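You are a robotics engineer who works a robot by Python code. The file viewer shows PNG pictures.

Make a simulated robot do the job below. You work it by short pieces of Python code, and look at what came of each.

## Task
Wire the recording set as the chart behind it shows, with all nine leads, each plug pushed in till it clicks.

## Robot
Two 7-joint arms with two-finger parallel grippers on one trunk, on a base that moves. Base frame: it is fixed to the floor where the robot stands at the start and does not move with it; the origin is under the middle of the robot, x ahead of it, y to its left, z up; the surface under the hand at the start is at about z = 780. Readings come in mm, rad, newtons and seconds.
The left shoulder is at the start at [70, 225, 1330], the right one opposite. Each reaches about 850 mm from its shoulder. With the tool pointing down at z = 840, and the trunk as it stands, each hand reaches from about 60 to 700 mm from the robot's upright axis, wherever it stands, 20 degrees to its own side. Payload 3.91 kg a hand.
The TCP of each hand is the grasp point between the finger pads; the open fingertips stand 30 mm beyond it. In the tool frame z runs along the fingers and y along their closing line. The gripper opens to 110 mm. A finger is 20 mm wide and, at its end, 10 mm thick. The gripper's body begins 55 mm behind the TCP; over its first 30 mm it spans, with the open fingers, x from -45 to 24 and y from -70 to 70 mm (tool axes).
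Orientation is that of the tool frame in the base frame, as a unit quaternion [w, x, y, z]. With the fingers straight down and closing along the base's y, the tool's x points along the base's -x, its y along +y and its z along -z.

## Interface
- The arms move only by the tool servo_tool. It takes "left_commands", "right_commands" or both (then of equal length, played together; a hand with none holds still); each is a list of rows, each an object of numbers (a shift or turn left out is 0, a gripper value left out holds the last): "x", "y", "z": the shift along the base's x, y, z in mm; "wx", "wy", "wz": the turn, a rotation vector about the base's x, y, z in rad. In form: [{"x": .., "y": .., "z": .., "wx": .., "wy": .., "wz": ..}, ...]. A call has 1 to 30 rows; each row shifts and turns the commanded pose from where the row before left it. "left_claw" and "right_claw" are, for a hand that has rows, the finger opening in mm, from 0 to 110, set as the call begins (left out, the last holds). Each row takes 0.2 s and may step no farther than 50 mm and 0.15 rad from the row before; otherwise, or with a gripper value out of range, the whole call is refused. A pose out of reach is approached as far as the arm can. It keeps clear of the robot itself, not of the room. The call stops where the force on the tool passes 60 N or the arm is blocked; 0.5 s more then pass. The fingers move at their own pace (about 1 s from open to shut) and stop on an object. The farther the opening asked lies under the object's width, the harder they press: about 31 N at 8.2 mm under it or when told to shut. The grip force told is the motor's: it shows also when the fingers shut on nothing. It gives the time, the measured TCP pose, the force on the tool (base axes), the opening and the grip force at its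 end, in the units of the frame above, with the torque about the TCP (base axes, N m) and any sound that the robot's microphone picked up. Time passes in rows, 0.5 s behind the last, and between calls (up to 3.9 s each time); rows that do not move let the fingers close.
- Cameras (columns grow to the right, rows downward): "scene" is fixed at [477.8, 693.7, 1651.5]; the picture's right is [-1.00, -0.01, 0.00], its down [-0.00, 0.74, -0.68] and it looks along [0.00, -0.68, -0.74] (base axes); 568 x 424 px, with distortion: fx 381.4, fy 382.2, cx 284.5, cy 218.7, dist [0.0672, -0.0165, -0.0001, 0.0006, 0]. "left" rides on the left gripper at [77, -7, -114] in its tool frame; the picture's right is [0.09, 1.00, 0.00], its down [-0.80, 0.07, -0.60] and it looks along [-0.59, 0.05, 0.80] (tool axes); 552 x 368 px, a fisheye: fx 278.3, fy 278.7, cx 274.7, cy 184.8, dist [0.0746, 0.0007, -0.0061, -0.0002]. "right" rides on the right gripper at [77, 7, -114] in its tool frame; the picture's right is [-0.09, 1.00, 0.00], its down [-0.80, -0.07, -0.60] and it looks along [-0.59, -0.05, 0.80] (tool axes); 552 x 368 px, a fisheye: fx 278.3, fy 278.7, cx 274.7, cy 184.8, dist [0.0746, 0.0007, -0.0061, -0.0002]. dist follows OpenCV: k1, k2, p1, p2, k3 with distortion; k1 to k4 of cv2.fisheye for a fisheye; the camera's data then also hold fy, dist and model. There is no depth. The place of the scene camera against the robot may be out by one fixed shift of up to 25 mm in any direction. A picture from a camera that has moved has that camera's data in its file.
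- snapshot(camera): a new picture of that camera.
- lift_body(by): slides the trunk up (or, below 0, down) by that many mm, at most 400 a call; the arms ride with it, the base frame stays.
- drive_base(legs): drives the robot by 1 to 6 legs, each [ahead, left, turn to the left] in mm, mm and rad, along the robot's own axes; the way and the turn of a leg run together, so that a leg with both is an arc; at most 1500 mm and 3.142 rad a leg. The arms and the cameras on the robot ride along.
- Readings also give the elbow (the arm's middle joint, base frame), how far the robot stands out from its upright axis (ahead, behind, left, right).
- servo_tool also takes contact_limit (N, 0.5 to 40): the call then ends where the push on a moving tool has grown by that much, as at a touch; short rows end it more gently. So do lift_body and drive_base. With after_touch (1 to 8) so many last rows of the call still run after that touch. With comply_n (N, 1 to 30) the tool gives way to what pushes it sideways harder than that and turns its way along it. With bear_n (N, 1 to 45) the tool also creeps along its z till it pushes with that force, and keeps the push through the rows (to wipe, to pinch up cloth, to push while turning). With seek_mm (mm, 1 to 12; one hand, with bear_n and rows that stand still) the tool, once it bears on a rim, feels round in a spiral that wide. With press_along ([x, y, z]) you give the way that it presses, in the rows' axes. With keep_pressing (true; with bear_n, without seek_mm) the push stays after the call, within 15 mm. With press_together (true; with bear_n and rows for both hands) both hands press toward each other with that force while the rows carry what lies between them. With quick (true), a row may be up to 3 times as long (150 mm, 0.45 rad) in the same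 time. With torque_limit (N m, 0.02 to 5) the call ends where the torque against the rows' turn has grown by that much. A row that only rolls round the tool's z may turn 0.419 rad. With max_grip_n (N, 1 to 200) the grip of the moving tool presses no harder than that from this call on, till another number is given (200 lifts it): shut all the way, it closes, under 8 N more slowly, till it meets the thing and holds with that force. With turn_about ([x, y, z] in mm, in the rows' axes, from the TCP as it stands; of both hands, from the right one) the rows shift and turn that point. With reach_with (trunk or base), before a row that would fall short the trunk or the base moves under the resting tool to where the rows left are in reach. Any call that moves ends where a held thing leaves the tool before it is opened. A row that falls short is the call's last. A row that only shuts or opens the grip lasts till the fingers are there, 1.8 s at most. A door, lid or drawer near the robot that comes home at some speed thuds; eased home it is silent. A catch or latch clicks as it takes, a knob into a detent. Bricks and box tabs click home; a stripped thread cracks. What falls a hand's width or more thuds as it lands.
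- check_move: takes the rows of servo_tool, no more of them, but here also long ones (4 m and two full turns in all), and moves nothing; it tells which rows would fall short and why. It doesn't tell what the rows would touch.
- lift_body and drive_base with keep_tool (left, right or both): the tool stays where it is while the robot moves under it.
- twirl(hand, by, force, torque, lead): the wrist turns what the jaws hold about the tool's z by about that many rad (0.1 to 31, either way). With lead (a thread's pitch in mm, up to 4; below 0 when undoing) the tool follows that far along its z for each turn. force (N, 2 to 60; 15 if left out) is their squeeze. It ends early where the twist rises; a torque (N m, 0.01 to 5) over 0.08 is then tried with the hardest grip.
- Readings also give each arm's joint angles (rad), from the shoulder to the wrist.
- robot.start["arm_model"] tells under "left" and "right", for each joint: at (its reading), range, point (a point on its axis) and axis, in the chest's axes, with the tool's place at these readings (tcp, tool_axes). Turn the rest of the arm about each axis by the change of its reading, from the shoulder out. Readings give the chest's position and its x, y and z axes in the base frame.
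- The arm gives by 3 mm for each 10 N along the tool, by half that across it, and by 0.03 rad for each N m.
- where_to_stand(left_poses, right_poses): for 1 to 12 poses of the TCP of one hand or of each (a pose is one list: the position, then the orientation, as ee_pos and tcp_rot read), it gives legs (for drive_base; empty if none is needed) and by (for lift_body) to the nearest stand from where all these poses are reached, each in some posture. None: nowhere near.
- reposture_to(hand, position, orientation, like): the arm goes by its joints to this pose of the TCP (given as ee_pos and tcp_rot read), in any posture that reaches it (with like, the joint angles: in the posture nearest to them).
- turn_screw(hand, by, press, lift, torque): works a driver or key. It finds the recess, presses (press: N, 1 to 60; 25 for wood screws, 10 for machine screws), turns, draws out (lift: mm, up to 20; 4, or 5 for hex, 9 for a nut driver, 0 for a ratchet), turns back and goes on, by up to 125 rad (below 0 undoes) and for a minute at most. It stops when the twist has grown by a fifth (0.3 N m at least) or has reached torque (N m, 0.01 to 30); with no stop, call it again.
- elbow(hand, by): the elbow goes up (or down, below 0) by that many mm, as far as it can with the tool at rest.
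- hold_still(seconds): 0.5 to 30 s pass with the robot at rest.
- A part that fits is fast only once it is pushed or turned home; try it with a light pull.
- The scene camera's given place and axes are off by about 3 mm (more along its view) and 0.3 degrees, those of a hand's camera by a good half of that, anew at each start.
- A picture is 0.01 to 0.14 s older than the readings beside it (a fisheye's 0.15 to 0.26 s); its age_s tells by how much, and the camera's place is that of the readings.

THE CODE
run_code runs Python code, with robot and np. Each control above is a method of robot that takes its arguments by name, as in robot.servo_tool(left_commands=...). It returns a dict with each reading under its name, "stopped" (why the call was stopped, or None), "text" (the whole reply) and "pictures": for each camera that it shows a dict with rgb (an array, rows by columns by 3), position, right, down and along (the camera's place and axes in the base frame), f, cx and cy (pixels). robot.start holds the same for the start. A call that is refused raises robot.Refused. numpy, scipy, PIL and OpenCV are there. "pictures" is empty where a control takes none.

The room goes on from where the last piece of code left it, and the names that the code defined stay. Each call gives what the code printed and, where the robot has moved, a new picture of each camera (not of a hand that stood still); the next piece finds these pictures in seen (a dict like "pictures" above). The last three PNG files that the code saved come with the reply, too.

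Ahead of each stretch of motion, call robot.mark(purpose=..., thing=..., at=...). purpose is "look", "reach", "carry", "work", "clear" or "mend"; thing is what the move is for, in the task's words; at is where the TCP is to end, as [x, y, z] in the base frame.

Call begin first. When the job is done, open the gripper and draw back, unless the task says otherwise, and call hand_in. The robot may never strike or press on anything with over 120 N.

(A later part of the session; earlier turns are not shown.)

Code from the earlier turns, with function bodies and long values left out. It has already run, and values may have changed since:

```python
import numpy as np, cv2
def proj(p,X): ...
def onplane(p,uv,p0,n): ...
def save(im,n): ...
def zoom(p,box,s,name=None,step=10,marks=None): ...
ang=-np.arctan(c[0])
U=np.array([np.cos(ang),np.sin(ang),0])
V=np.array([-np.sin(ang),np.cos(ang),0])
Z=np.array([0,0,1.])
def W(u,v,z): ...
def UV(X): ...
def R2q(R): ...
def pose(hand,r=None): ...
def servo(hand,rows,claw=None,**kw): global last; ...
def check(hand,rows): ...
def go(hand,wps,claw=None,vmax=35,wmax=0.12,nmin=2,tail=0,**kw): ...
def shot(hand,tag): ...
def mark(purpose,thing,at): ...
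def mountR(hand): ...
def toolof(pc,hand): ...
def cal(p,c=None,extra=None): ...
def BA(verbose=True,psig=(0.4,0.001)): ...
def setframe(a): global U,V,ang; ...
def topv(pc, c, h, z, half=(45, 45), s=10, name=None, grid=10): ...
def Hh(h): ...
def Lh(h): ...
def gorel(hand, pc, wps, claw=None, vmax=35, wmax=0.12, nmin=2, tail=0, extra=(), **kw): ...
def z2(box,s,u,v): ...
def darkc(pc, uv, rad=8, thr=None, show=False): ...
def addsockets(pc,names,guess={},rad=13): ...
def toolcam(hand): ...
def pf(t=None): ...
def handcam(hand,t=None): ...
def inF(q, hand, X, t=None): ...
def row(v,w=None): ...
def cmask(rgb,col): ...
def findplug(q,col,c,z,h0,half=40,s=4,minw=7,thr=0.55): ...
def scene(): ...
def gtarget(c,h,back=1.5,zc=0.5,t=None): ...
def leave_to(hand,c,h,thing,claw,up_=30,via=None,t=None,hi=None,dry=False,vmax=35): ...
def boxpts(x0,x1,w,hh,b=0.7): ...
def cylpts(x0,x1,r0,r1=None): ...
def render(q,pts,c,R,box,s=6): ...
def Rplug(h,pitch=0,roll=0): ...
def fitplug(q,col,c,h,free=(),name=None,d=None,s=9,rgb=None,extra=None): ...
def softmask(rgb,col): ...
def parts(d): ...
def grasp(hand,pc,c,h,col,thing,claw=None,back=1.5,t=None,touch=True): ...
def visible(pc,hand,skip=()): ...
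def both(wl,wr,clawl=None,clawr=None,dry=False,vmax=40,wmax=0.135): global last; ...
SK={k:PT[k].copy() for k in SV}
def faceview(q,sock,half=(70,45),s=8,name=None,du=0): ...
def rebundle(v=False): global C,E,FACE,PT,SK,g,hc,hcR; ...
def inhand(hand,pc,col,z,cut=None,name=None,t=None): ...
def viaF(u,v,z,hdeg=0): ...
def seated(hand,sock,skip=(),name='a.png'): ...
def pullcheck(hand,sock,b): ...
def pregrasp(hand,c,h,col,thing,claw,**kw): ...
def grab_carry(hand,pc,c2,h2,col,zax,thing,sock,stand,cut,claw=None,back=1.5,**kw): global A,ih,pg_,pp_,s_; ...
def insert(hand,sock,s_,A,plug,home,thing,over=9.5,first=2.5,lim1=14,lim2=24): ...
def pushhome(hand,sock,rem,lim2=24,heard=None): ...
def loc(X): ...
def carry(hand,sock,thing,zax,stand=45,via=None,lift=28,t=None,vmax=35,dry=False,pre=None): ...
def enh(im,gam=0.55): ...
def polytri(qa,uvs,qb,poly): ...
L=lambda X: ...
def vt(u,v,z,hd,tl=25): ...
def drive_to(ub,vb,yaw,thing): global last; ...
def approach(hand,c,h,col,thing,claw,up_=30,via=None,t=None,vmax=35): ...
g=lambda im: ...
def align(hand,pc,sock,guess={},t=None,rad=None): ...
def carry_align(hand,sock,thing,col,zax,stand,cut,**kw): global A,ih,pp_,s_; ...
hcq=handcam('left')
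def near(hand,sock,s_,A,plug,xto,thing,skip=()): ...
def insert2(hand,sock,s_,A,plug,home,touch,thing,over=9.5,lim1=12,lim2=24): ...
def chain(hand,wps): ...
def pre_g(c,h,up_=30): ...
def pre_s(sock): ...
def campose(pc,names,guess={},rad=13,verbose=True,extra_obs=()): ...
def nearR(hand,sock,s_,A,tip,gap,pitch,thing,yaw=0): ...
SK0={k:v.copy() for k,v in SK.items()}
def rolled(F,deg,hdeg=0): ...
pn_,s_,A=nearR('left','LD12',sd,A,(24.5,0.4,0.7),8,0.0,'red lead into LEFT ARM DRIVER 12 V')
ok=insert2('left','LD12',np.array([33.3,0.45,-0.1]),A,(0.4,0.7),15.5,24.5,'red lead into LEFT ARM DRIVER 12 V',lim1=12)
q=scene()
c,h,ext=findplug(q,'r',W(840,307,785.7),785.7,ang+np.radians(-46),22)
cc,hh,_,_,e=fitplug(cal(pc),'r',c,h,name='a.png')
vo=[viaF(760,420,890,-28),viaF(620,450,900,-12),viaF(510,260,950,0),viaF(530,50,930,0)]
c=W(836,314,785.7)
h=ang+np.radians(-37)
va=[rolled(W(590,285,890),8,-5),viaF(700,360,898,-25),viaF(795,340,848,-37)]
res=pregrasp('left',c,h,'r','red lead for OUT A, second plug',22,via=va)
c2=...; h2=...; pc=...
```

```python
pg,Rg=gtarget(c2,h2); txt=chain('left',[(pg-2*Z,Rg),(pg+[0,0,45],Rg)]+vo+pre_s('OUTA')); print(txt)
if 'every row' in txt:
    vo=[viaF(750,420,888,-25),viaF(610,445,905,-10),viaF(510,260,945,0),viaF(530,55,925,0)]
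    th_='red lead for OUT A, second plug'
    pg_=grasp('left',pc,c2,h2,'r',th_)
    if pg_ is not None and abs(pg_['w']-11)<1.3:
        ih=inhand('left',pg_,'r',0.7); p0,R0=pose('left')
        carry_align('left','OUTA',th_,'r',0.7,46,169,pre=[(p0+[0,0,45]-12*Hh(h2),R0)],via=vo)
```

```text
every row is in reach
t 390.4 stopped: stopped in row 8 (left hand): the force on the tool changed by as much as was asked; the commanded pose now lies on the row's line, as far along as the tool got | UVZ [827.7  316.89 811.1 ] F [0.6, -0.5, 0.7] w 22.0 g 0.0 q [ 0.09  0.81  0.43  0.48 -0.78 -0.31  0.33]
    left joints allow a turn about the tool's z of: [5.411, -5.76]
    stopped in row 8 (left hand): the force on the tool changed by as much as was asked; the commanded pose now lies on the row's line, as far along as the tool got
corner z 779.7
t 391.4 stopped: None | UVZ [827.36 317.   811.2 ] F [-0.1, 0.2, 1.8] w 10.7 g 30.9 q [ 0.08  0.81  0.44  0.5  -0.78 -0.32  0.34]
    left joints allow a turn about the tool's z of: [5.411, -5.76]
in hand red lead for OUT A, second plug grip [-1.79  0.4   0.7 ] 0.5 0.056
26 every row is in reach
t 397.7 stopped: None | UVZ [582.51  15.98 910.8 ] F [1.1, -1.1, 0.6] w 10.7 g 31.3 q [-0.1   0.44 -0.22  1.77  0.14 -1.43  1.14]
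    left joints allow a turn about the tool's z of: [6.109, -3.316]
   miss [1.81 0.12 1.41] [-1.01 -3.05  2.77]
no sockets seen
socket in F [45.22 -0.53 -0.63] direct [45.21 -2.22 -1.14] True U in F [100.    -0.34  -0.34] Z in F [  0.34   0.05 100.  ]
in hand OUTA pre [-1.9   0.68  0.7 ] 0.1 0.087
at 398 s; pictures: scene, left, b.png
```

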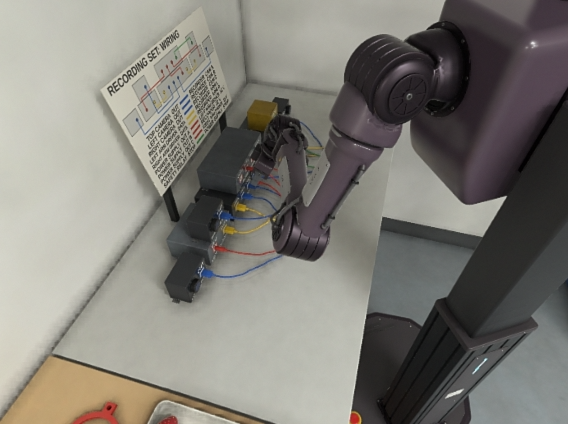

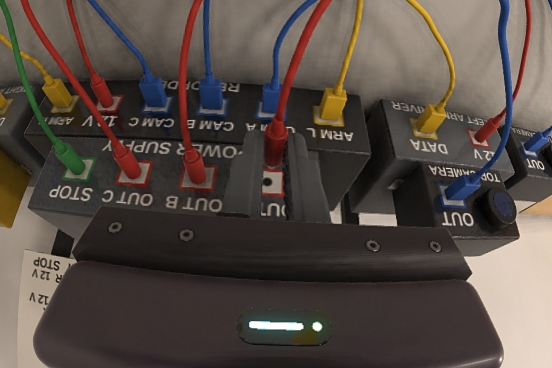

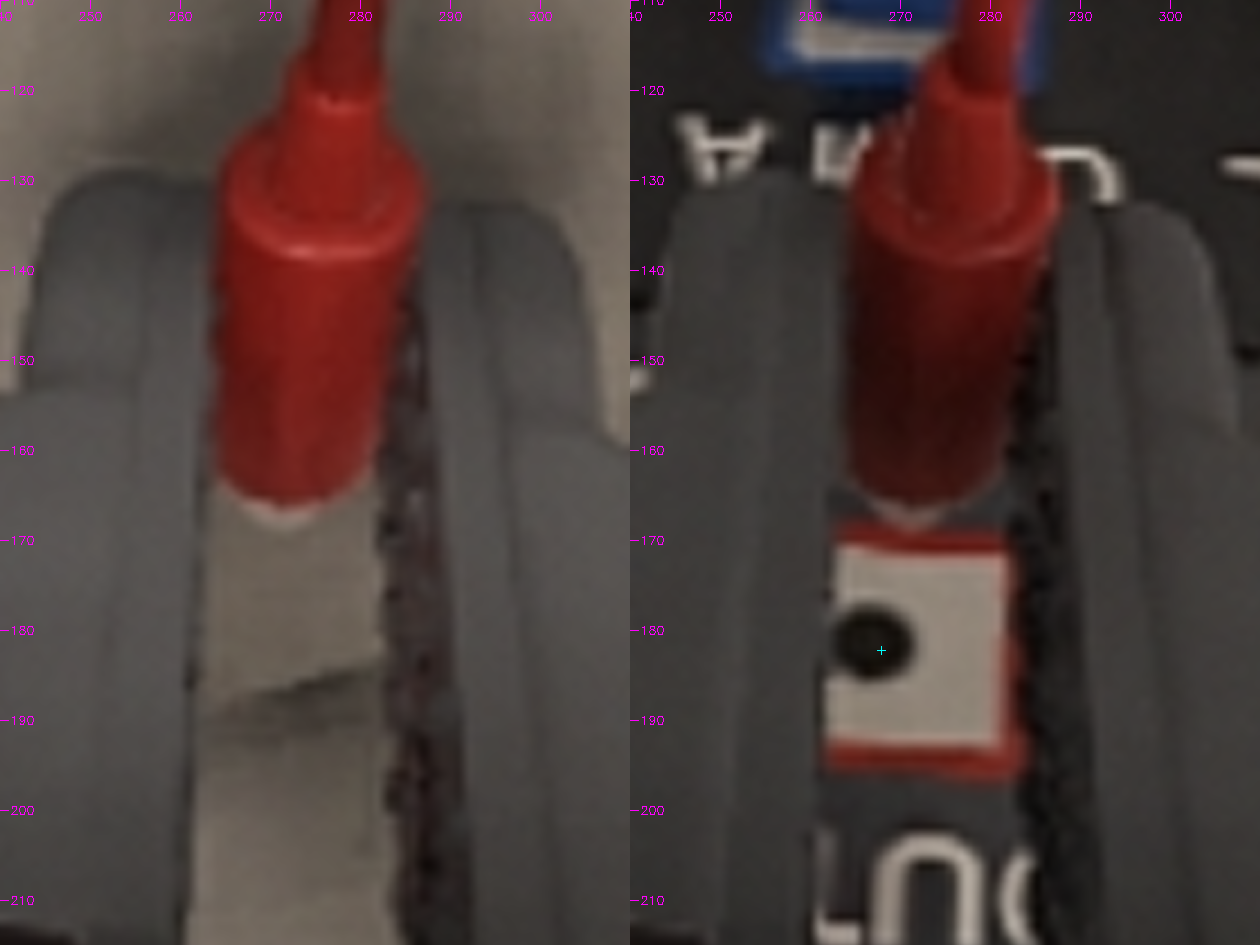

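```python
s_=s_-np.array([0.7,0,0]); sd=onplane(hcq,(267.0,181.4),s_,A@U); print(sd)
for k in SK: SK[k]=SK[k]-0.7*U
pn_,s_,A=nearR('left','OUTA',sd,A,(21.5,0.5,0.9),9,0.0,'red lead into OUT A')
```

```text
[44.51 -1.2  -0.88]
to go [14.03 -1.62 -1.7 ]
t 398.8 stopped: None | UVZ [594.29  14.77 909.3 ] F [0.3, -0.1, -0.3] w 10.7 g 30.9 q [-0.09  0.42 -0.18  1.74  0.12 -1.41  1.11]
    left joints allow a turn about the tool's z of: [6.109, -3.142]
no sockets seen
socket in F [31.57  0.43  0.81] direct [31.57 -0.75  1.56] 74.5 True aim [31.57  0.49  0.85] U in F [100.    -0.11  -0.52]
at 399 s; pictures: scene, left, b.png
```

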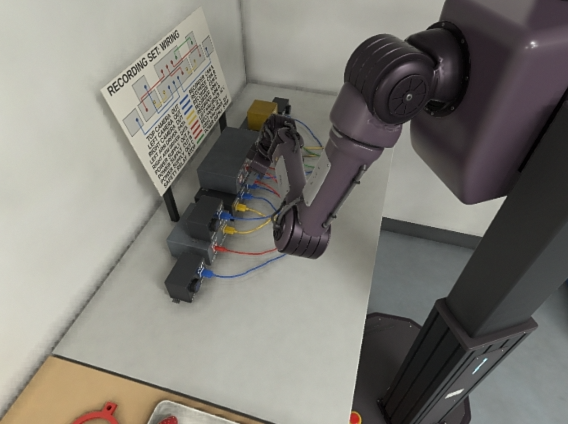

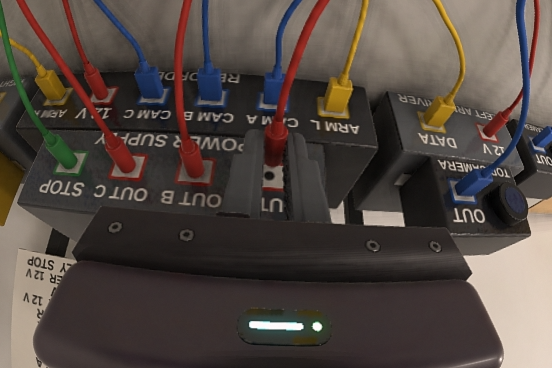

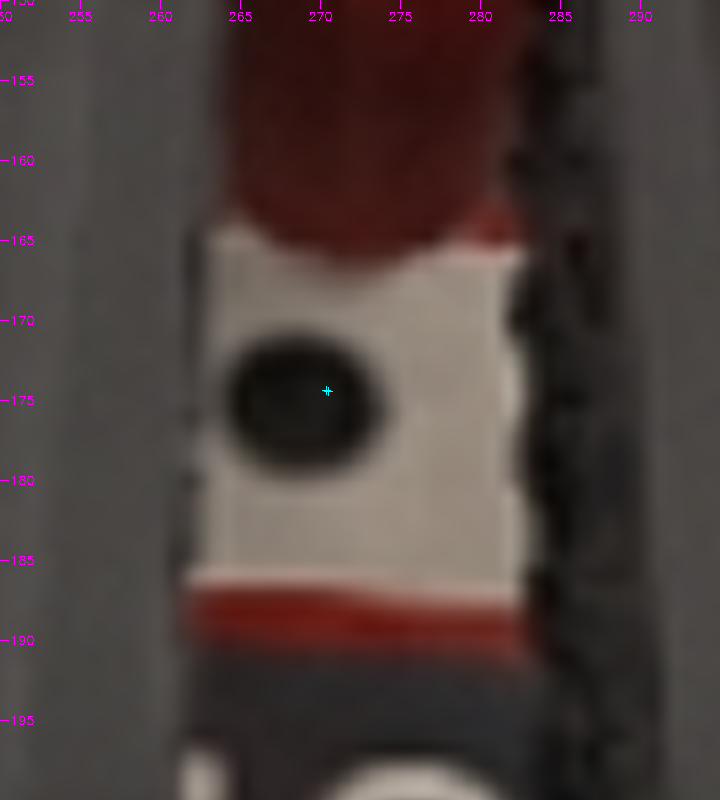

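```python
sd=onplane(hcq,(268.8,175.3),s_+np.array([0.3,0,0]),A@U); print(sd)
ok=insert2('left','OUTA',sd,A,(0.5,0.95),12.6,21.5,'red lead into OUT A',lim1=12); print(ok)
ps=seated('left','OUTA',name='b.png')
```

```text
[31.87 -0.6   1.43]
to go [19.27 -1.08  0.58]
t 400.1 stopped: None | UVZ [608.14  14.36 909.8 ] F [-3.7, 2.5, -1.2] w 10.7 g 30.5 q [-0.06  0.4  -0.14  1.7   0.1  -1.4   1.09]
    left joints allow a turn about the tool's z of: [6.109, -3.142]
moved [13.85 -0.41  0.5 ] force [-4.24  1.39 -1.2 ]
t 401.5 stopped: None | UVZ [614.8   13.97 908.7 ] F [-12.4, 6.5, 0.2] w 10.7 g 31.1 q [-0.04  0.38 -0.11  1.67  0.08 -1.4   1.06]
    left joints allow a turn about the tool's z of: [5.934, -2.967]
    heard: snap
moved [ 6.66 -0.39 -1.1 ] force [-13.71   2.84   0.2 ] heard snap
t 402.5 stopped: None | UVZ [614.58  14.02 908.5 ] F [-1.6, 3.4, -1.9] w 10.7 g 31.0 q [-0.05  0.39 -0.13  1.69  0.09 -1.4   1.07]
    left joints allow a turn about the tool's z of: [6.109, -3.142]
pull 8.1 moved [-0.22  0.04 -0.2 ] force [-2.47  2.83 -1.9 ] None
t 403.2 stopped: None | UVZ [614.33  14.15 908.3 ] F [5.2, -2.2, -2.8] w 10.7 g 30.9 q [-0.06  0.41 -0.14  1.7   0.11 -1.4   1.08]
    left joints allow a turn about the tool's z of: [6.109, -3.142]
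pull 3.9 moved [-0.47  0.18 -0.4 ] force [ 5.6  -0.69 -2.8 ] None
True
no sockets seen
seated socket in F [12.21  1.62  0.44]
at 403 s; pictures: scene, left, b.png
```

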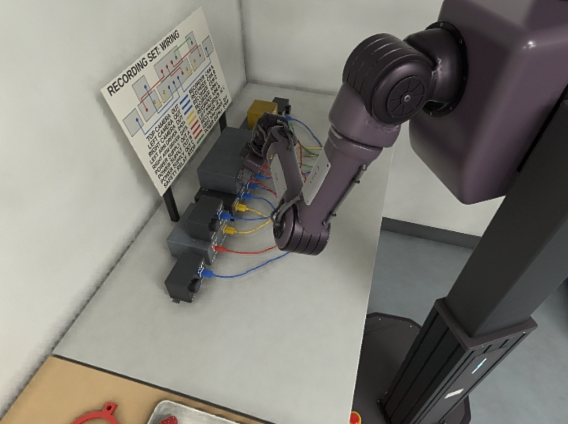

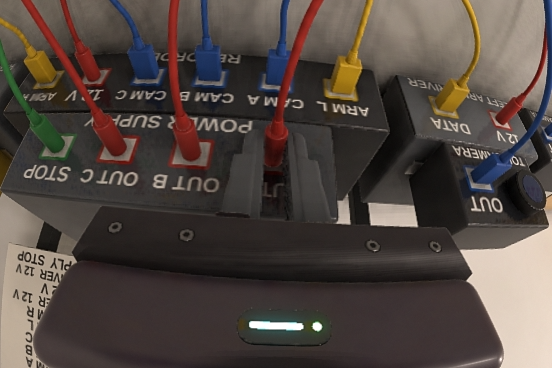

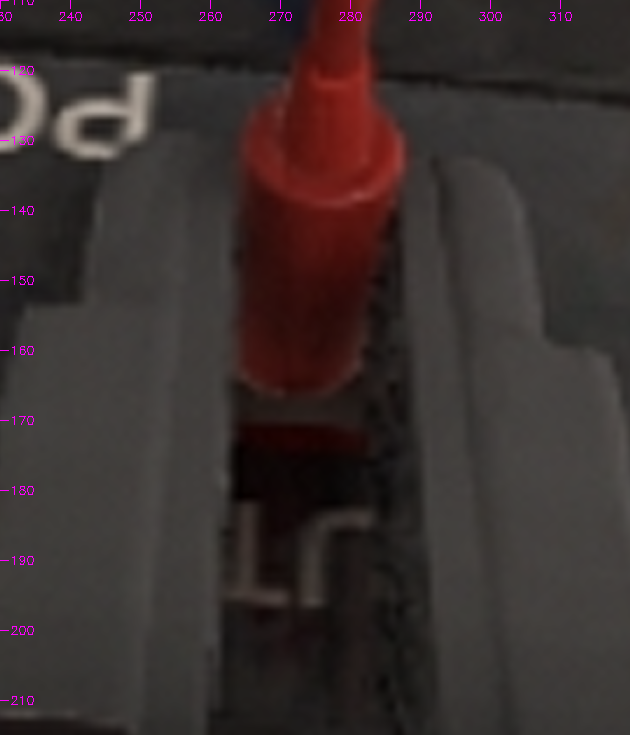

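```python
p0,R0=pose('left'); p1=p0-30*R0[:,2]-4*U; w2=vt(490,-30,1000,0,20)
txt=chain('left',[(p1,R0),w2]); print(txt)
if 'every row' in txt:
    mark('clear','red plug just seated in OUT A',w2[0]); servo('left',[{'x':0}],claw=24)
    go('left',[(p1,R0),w2],vmax=35,tail=1)
    pe_=shot('left','end'); q=scene()
    zoom(pe_,(0,0,552,280),2.6,'a.png',50); zoom(q,(160,90,380,310),5,'b.png',20)
```

```text
every row is in reach
t 404.9 stopped: None | UVZ [613.69  13.86 909.9 ] F [0.1, -0.6, -0.1] w 23.7 g 0.0 q [-0.05  0.4  -0.14  1.69  0.1  -1.4   1.08]
    left joints allow a turn about the tool's z of: [6.109, -2.967]
t 406.8 stopped: None | UVZ [ 476.27  -29.33 1026.4 ] F [0.3, -0.4, 0.7] w 23.7 g 0.1 q [ 0.04  0.41 -0.41  2.08  0.15 -1.89  1.27]
    left joints allow a turn about the tool's z of: [0.873, -2.094]
   miss [-3.47  0.67 -1.79] [-0.61 -4.05  1.1 ]
at 407 s; pictures: scene, left, a.png, b.png
```

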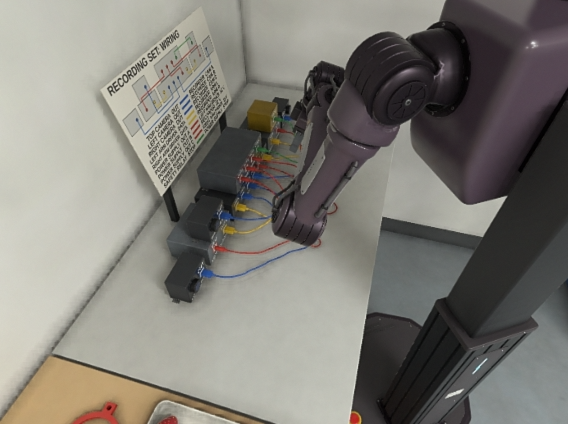

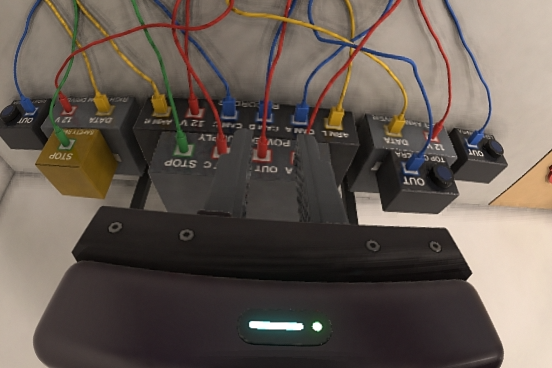

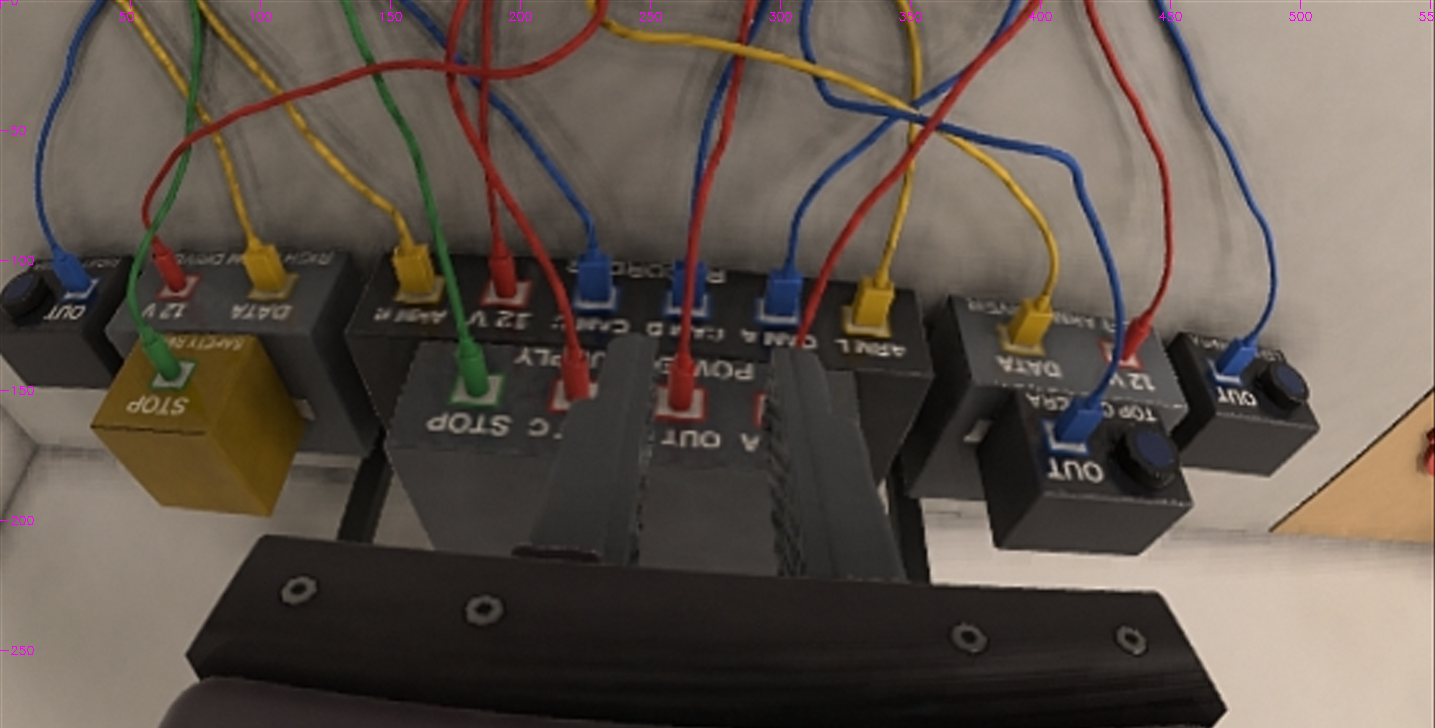

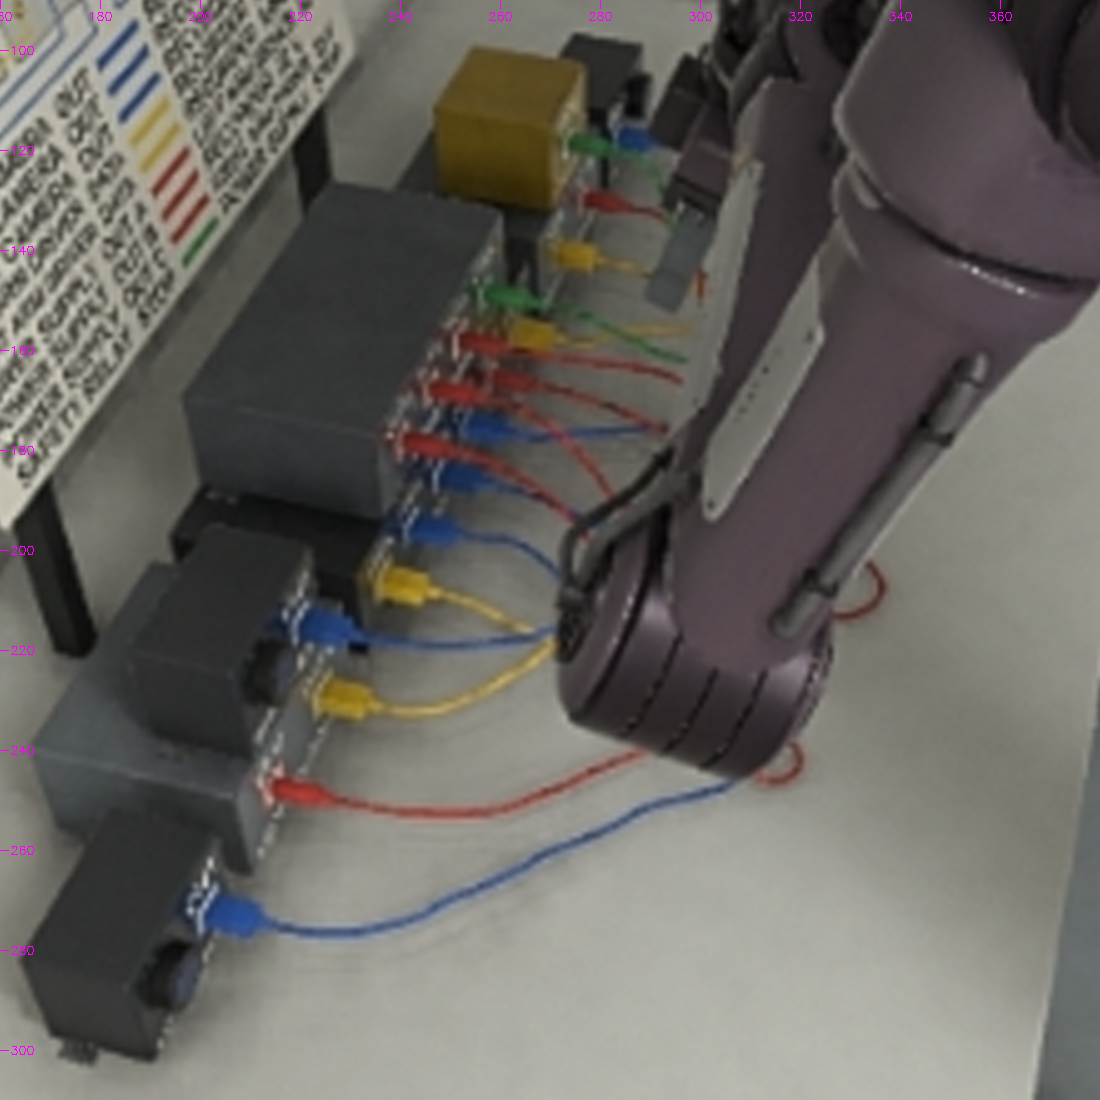

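```python
mark('clear','hands clear of the recording set',pose('left')[0])
last=robot.servo_tool(left_commands=[{'x':0}],right_commands=[{'x':0}],left_claw=90.0,right_claw=90.0); print(last['left_width'],last['right_width'],last['left_force'],last.get('heard'))
pe2=shot('left','end2'); qe=cal(pe2); tiles=[]
order=['RCAM','RD12','RSTOP','RDdata','ARMR','PSTOP','REC12','OUTC','CAMC','OUTB','CAMB','OUTA','CAMA','ARML','LDdata','TCAM','LD12','LCAM']
for k in order:
    uv=proj(qe,SK[k]); src=pe2
    if 170<uv[0]<212 or 335<uv[0]<385: src=pe_
    x0,y0=int(uv[0])-18,int(uv[1])-26
    t_=cv2.resize(np.ascontiguousarray(src['rgb'][max(y0,0):y0+40,max(x0,0):x0+36]),(216,240),interpolation=cv2.INTER_CUBIC); t_=np.clip(t_*1.4,0,255).astype(np.uint8)
    cv2.putText(t_,k,(4,232),0,0.7,(0,255,255),2); tiles.append(t_)
save(np.vstack([np.hstack(tiles[i:i+6]) for i in(0,6,12)]),'a.png')
q=scene(); print([(k,(proj(q,SK0[k]-27*U)).round(0)) for k in order][:0])
zoom(q,(190,105,300,285),6,'b.png',20,marks=[proj(q,SK0[k]-26.5*U) for k in order])
```

```text
90.0 90.0 [0.6, -1.4, 0.2] None
[]
at 409 s; pictures: scene, right, left, a.png, b.png
```

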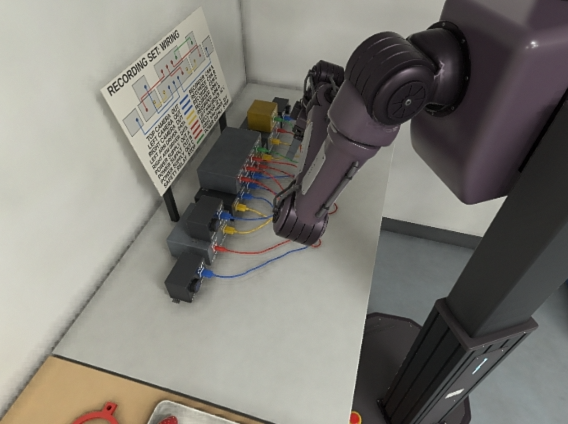

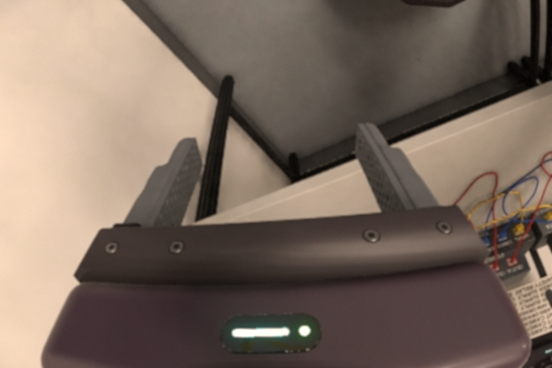

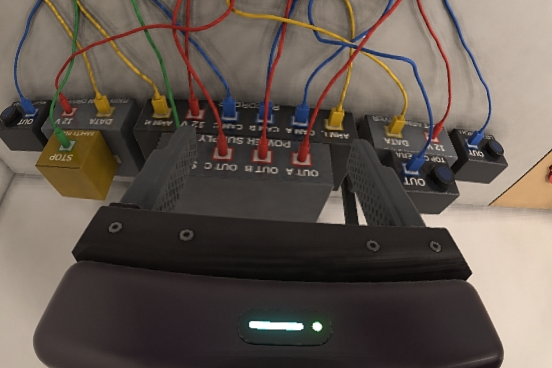

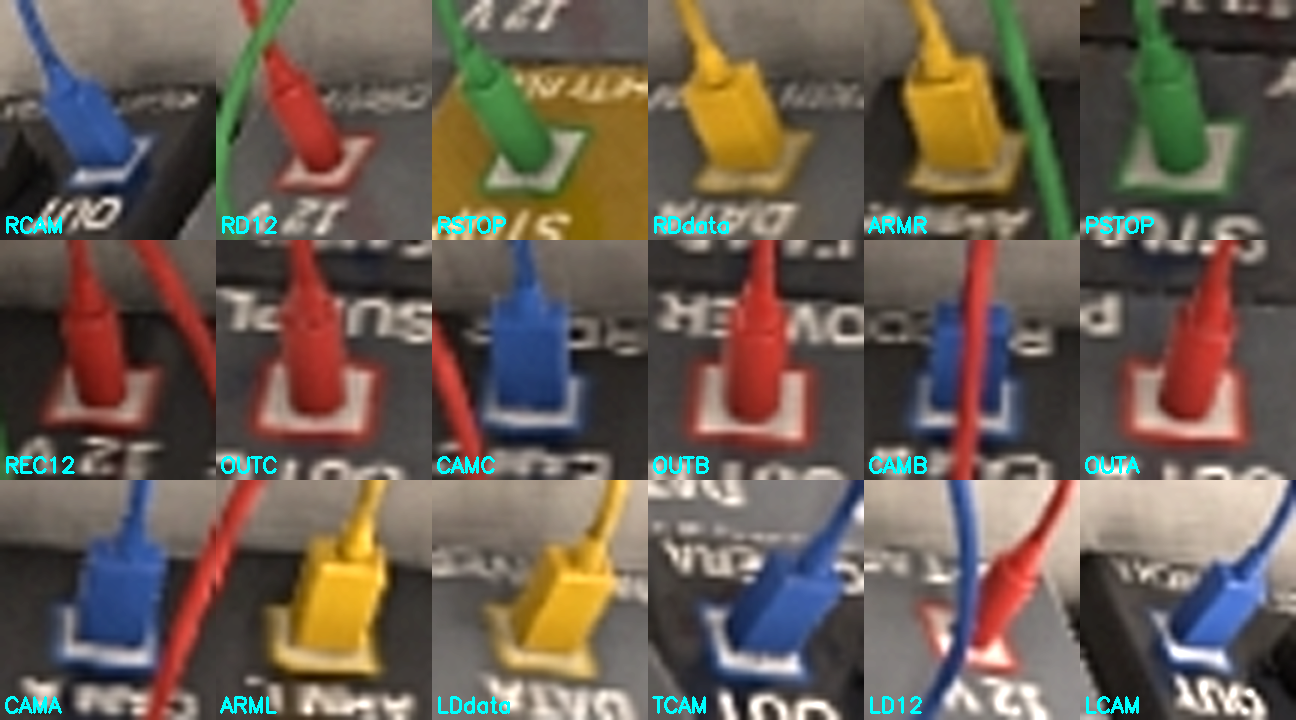

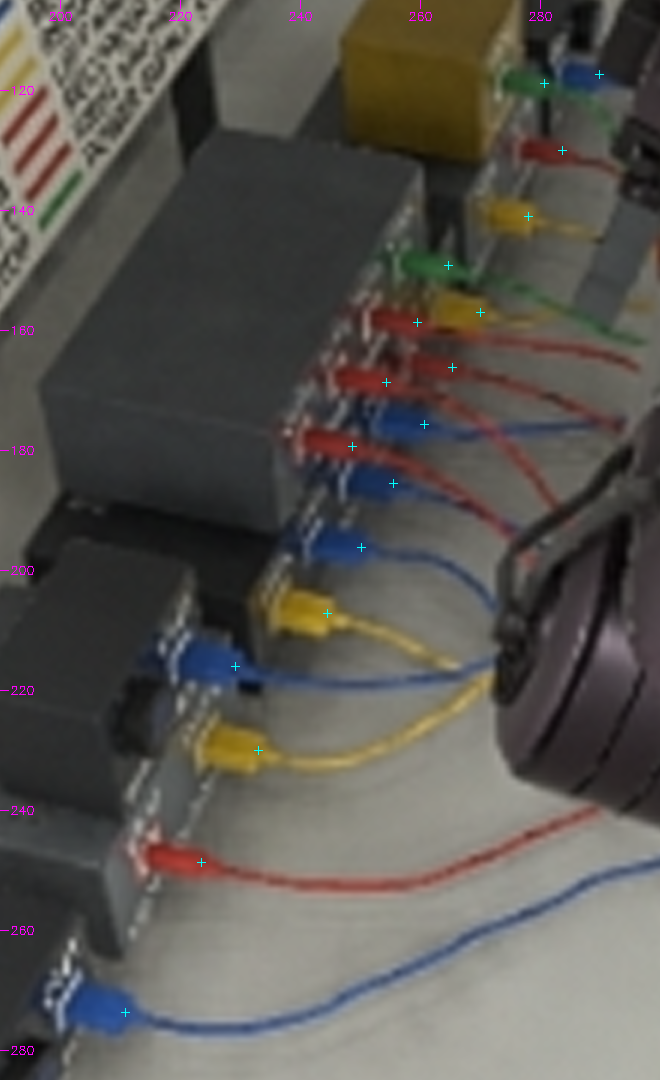

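Request:
hand_in()

```text
Handed in.
```

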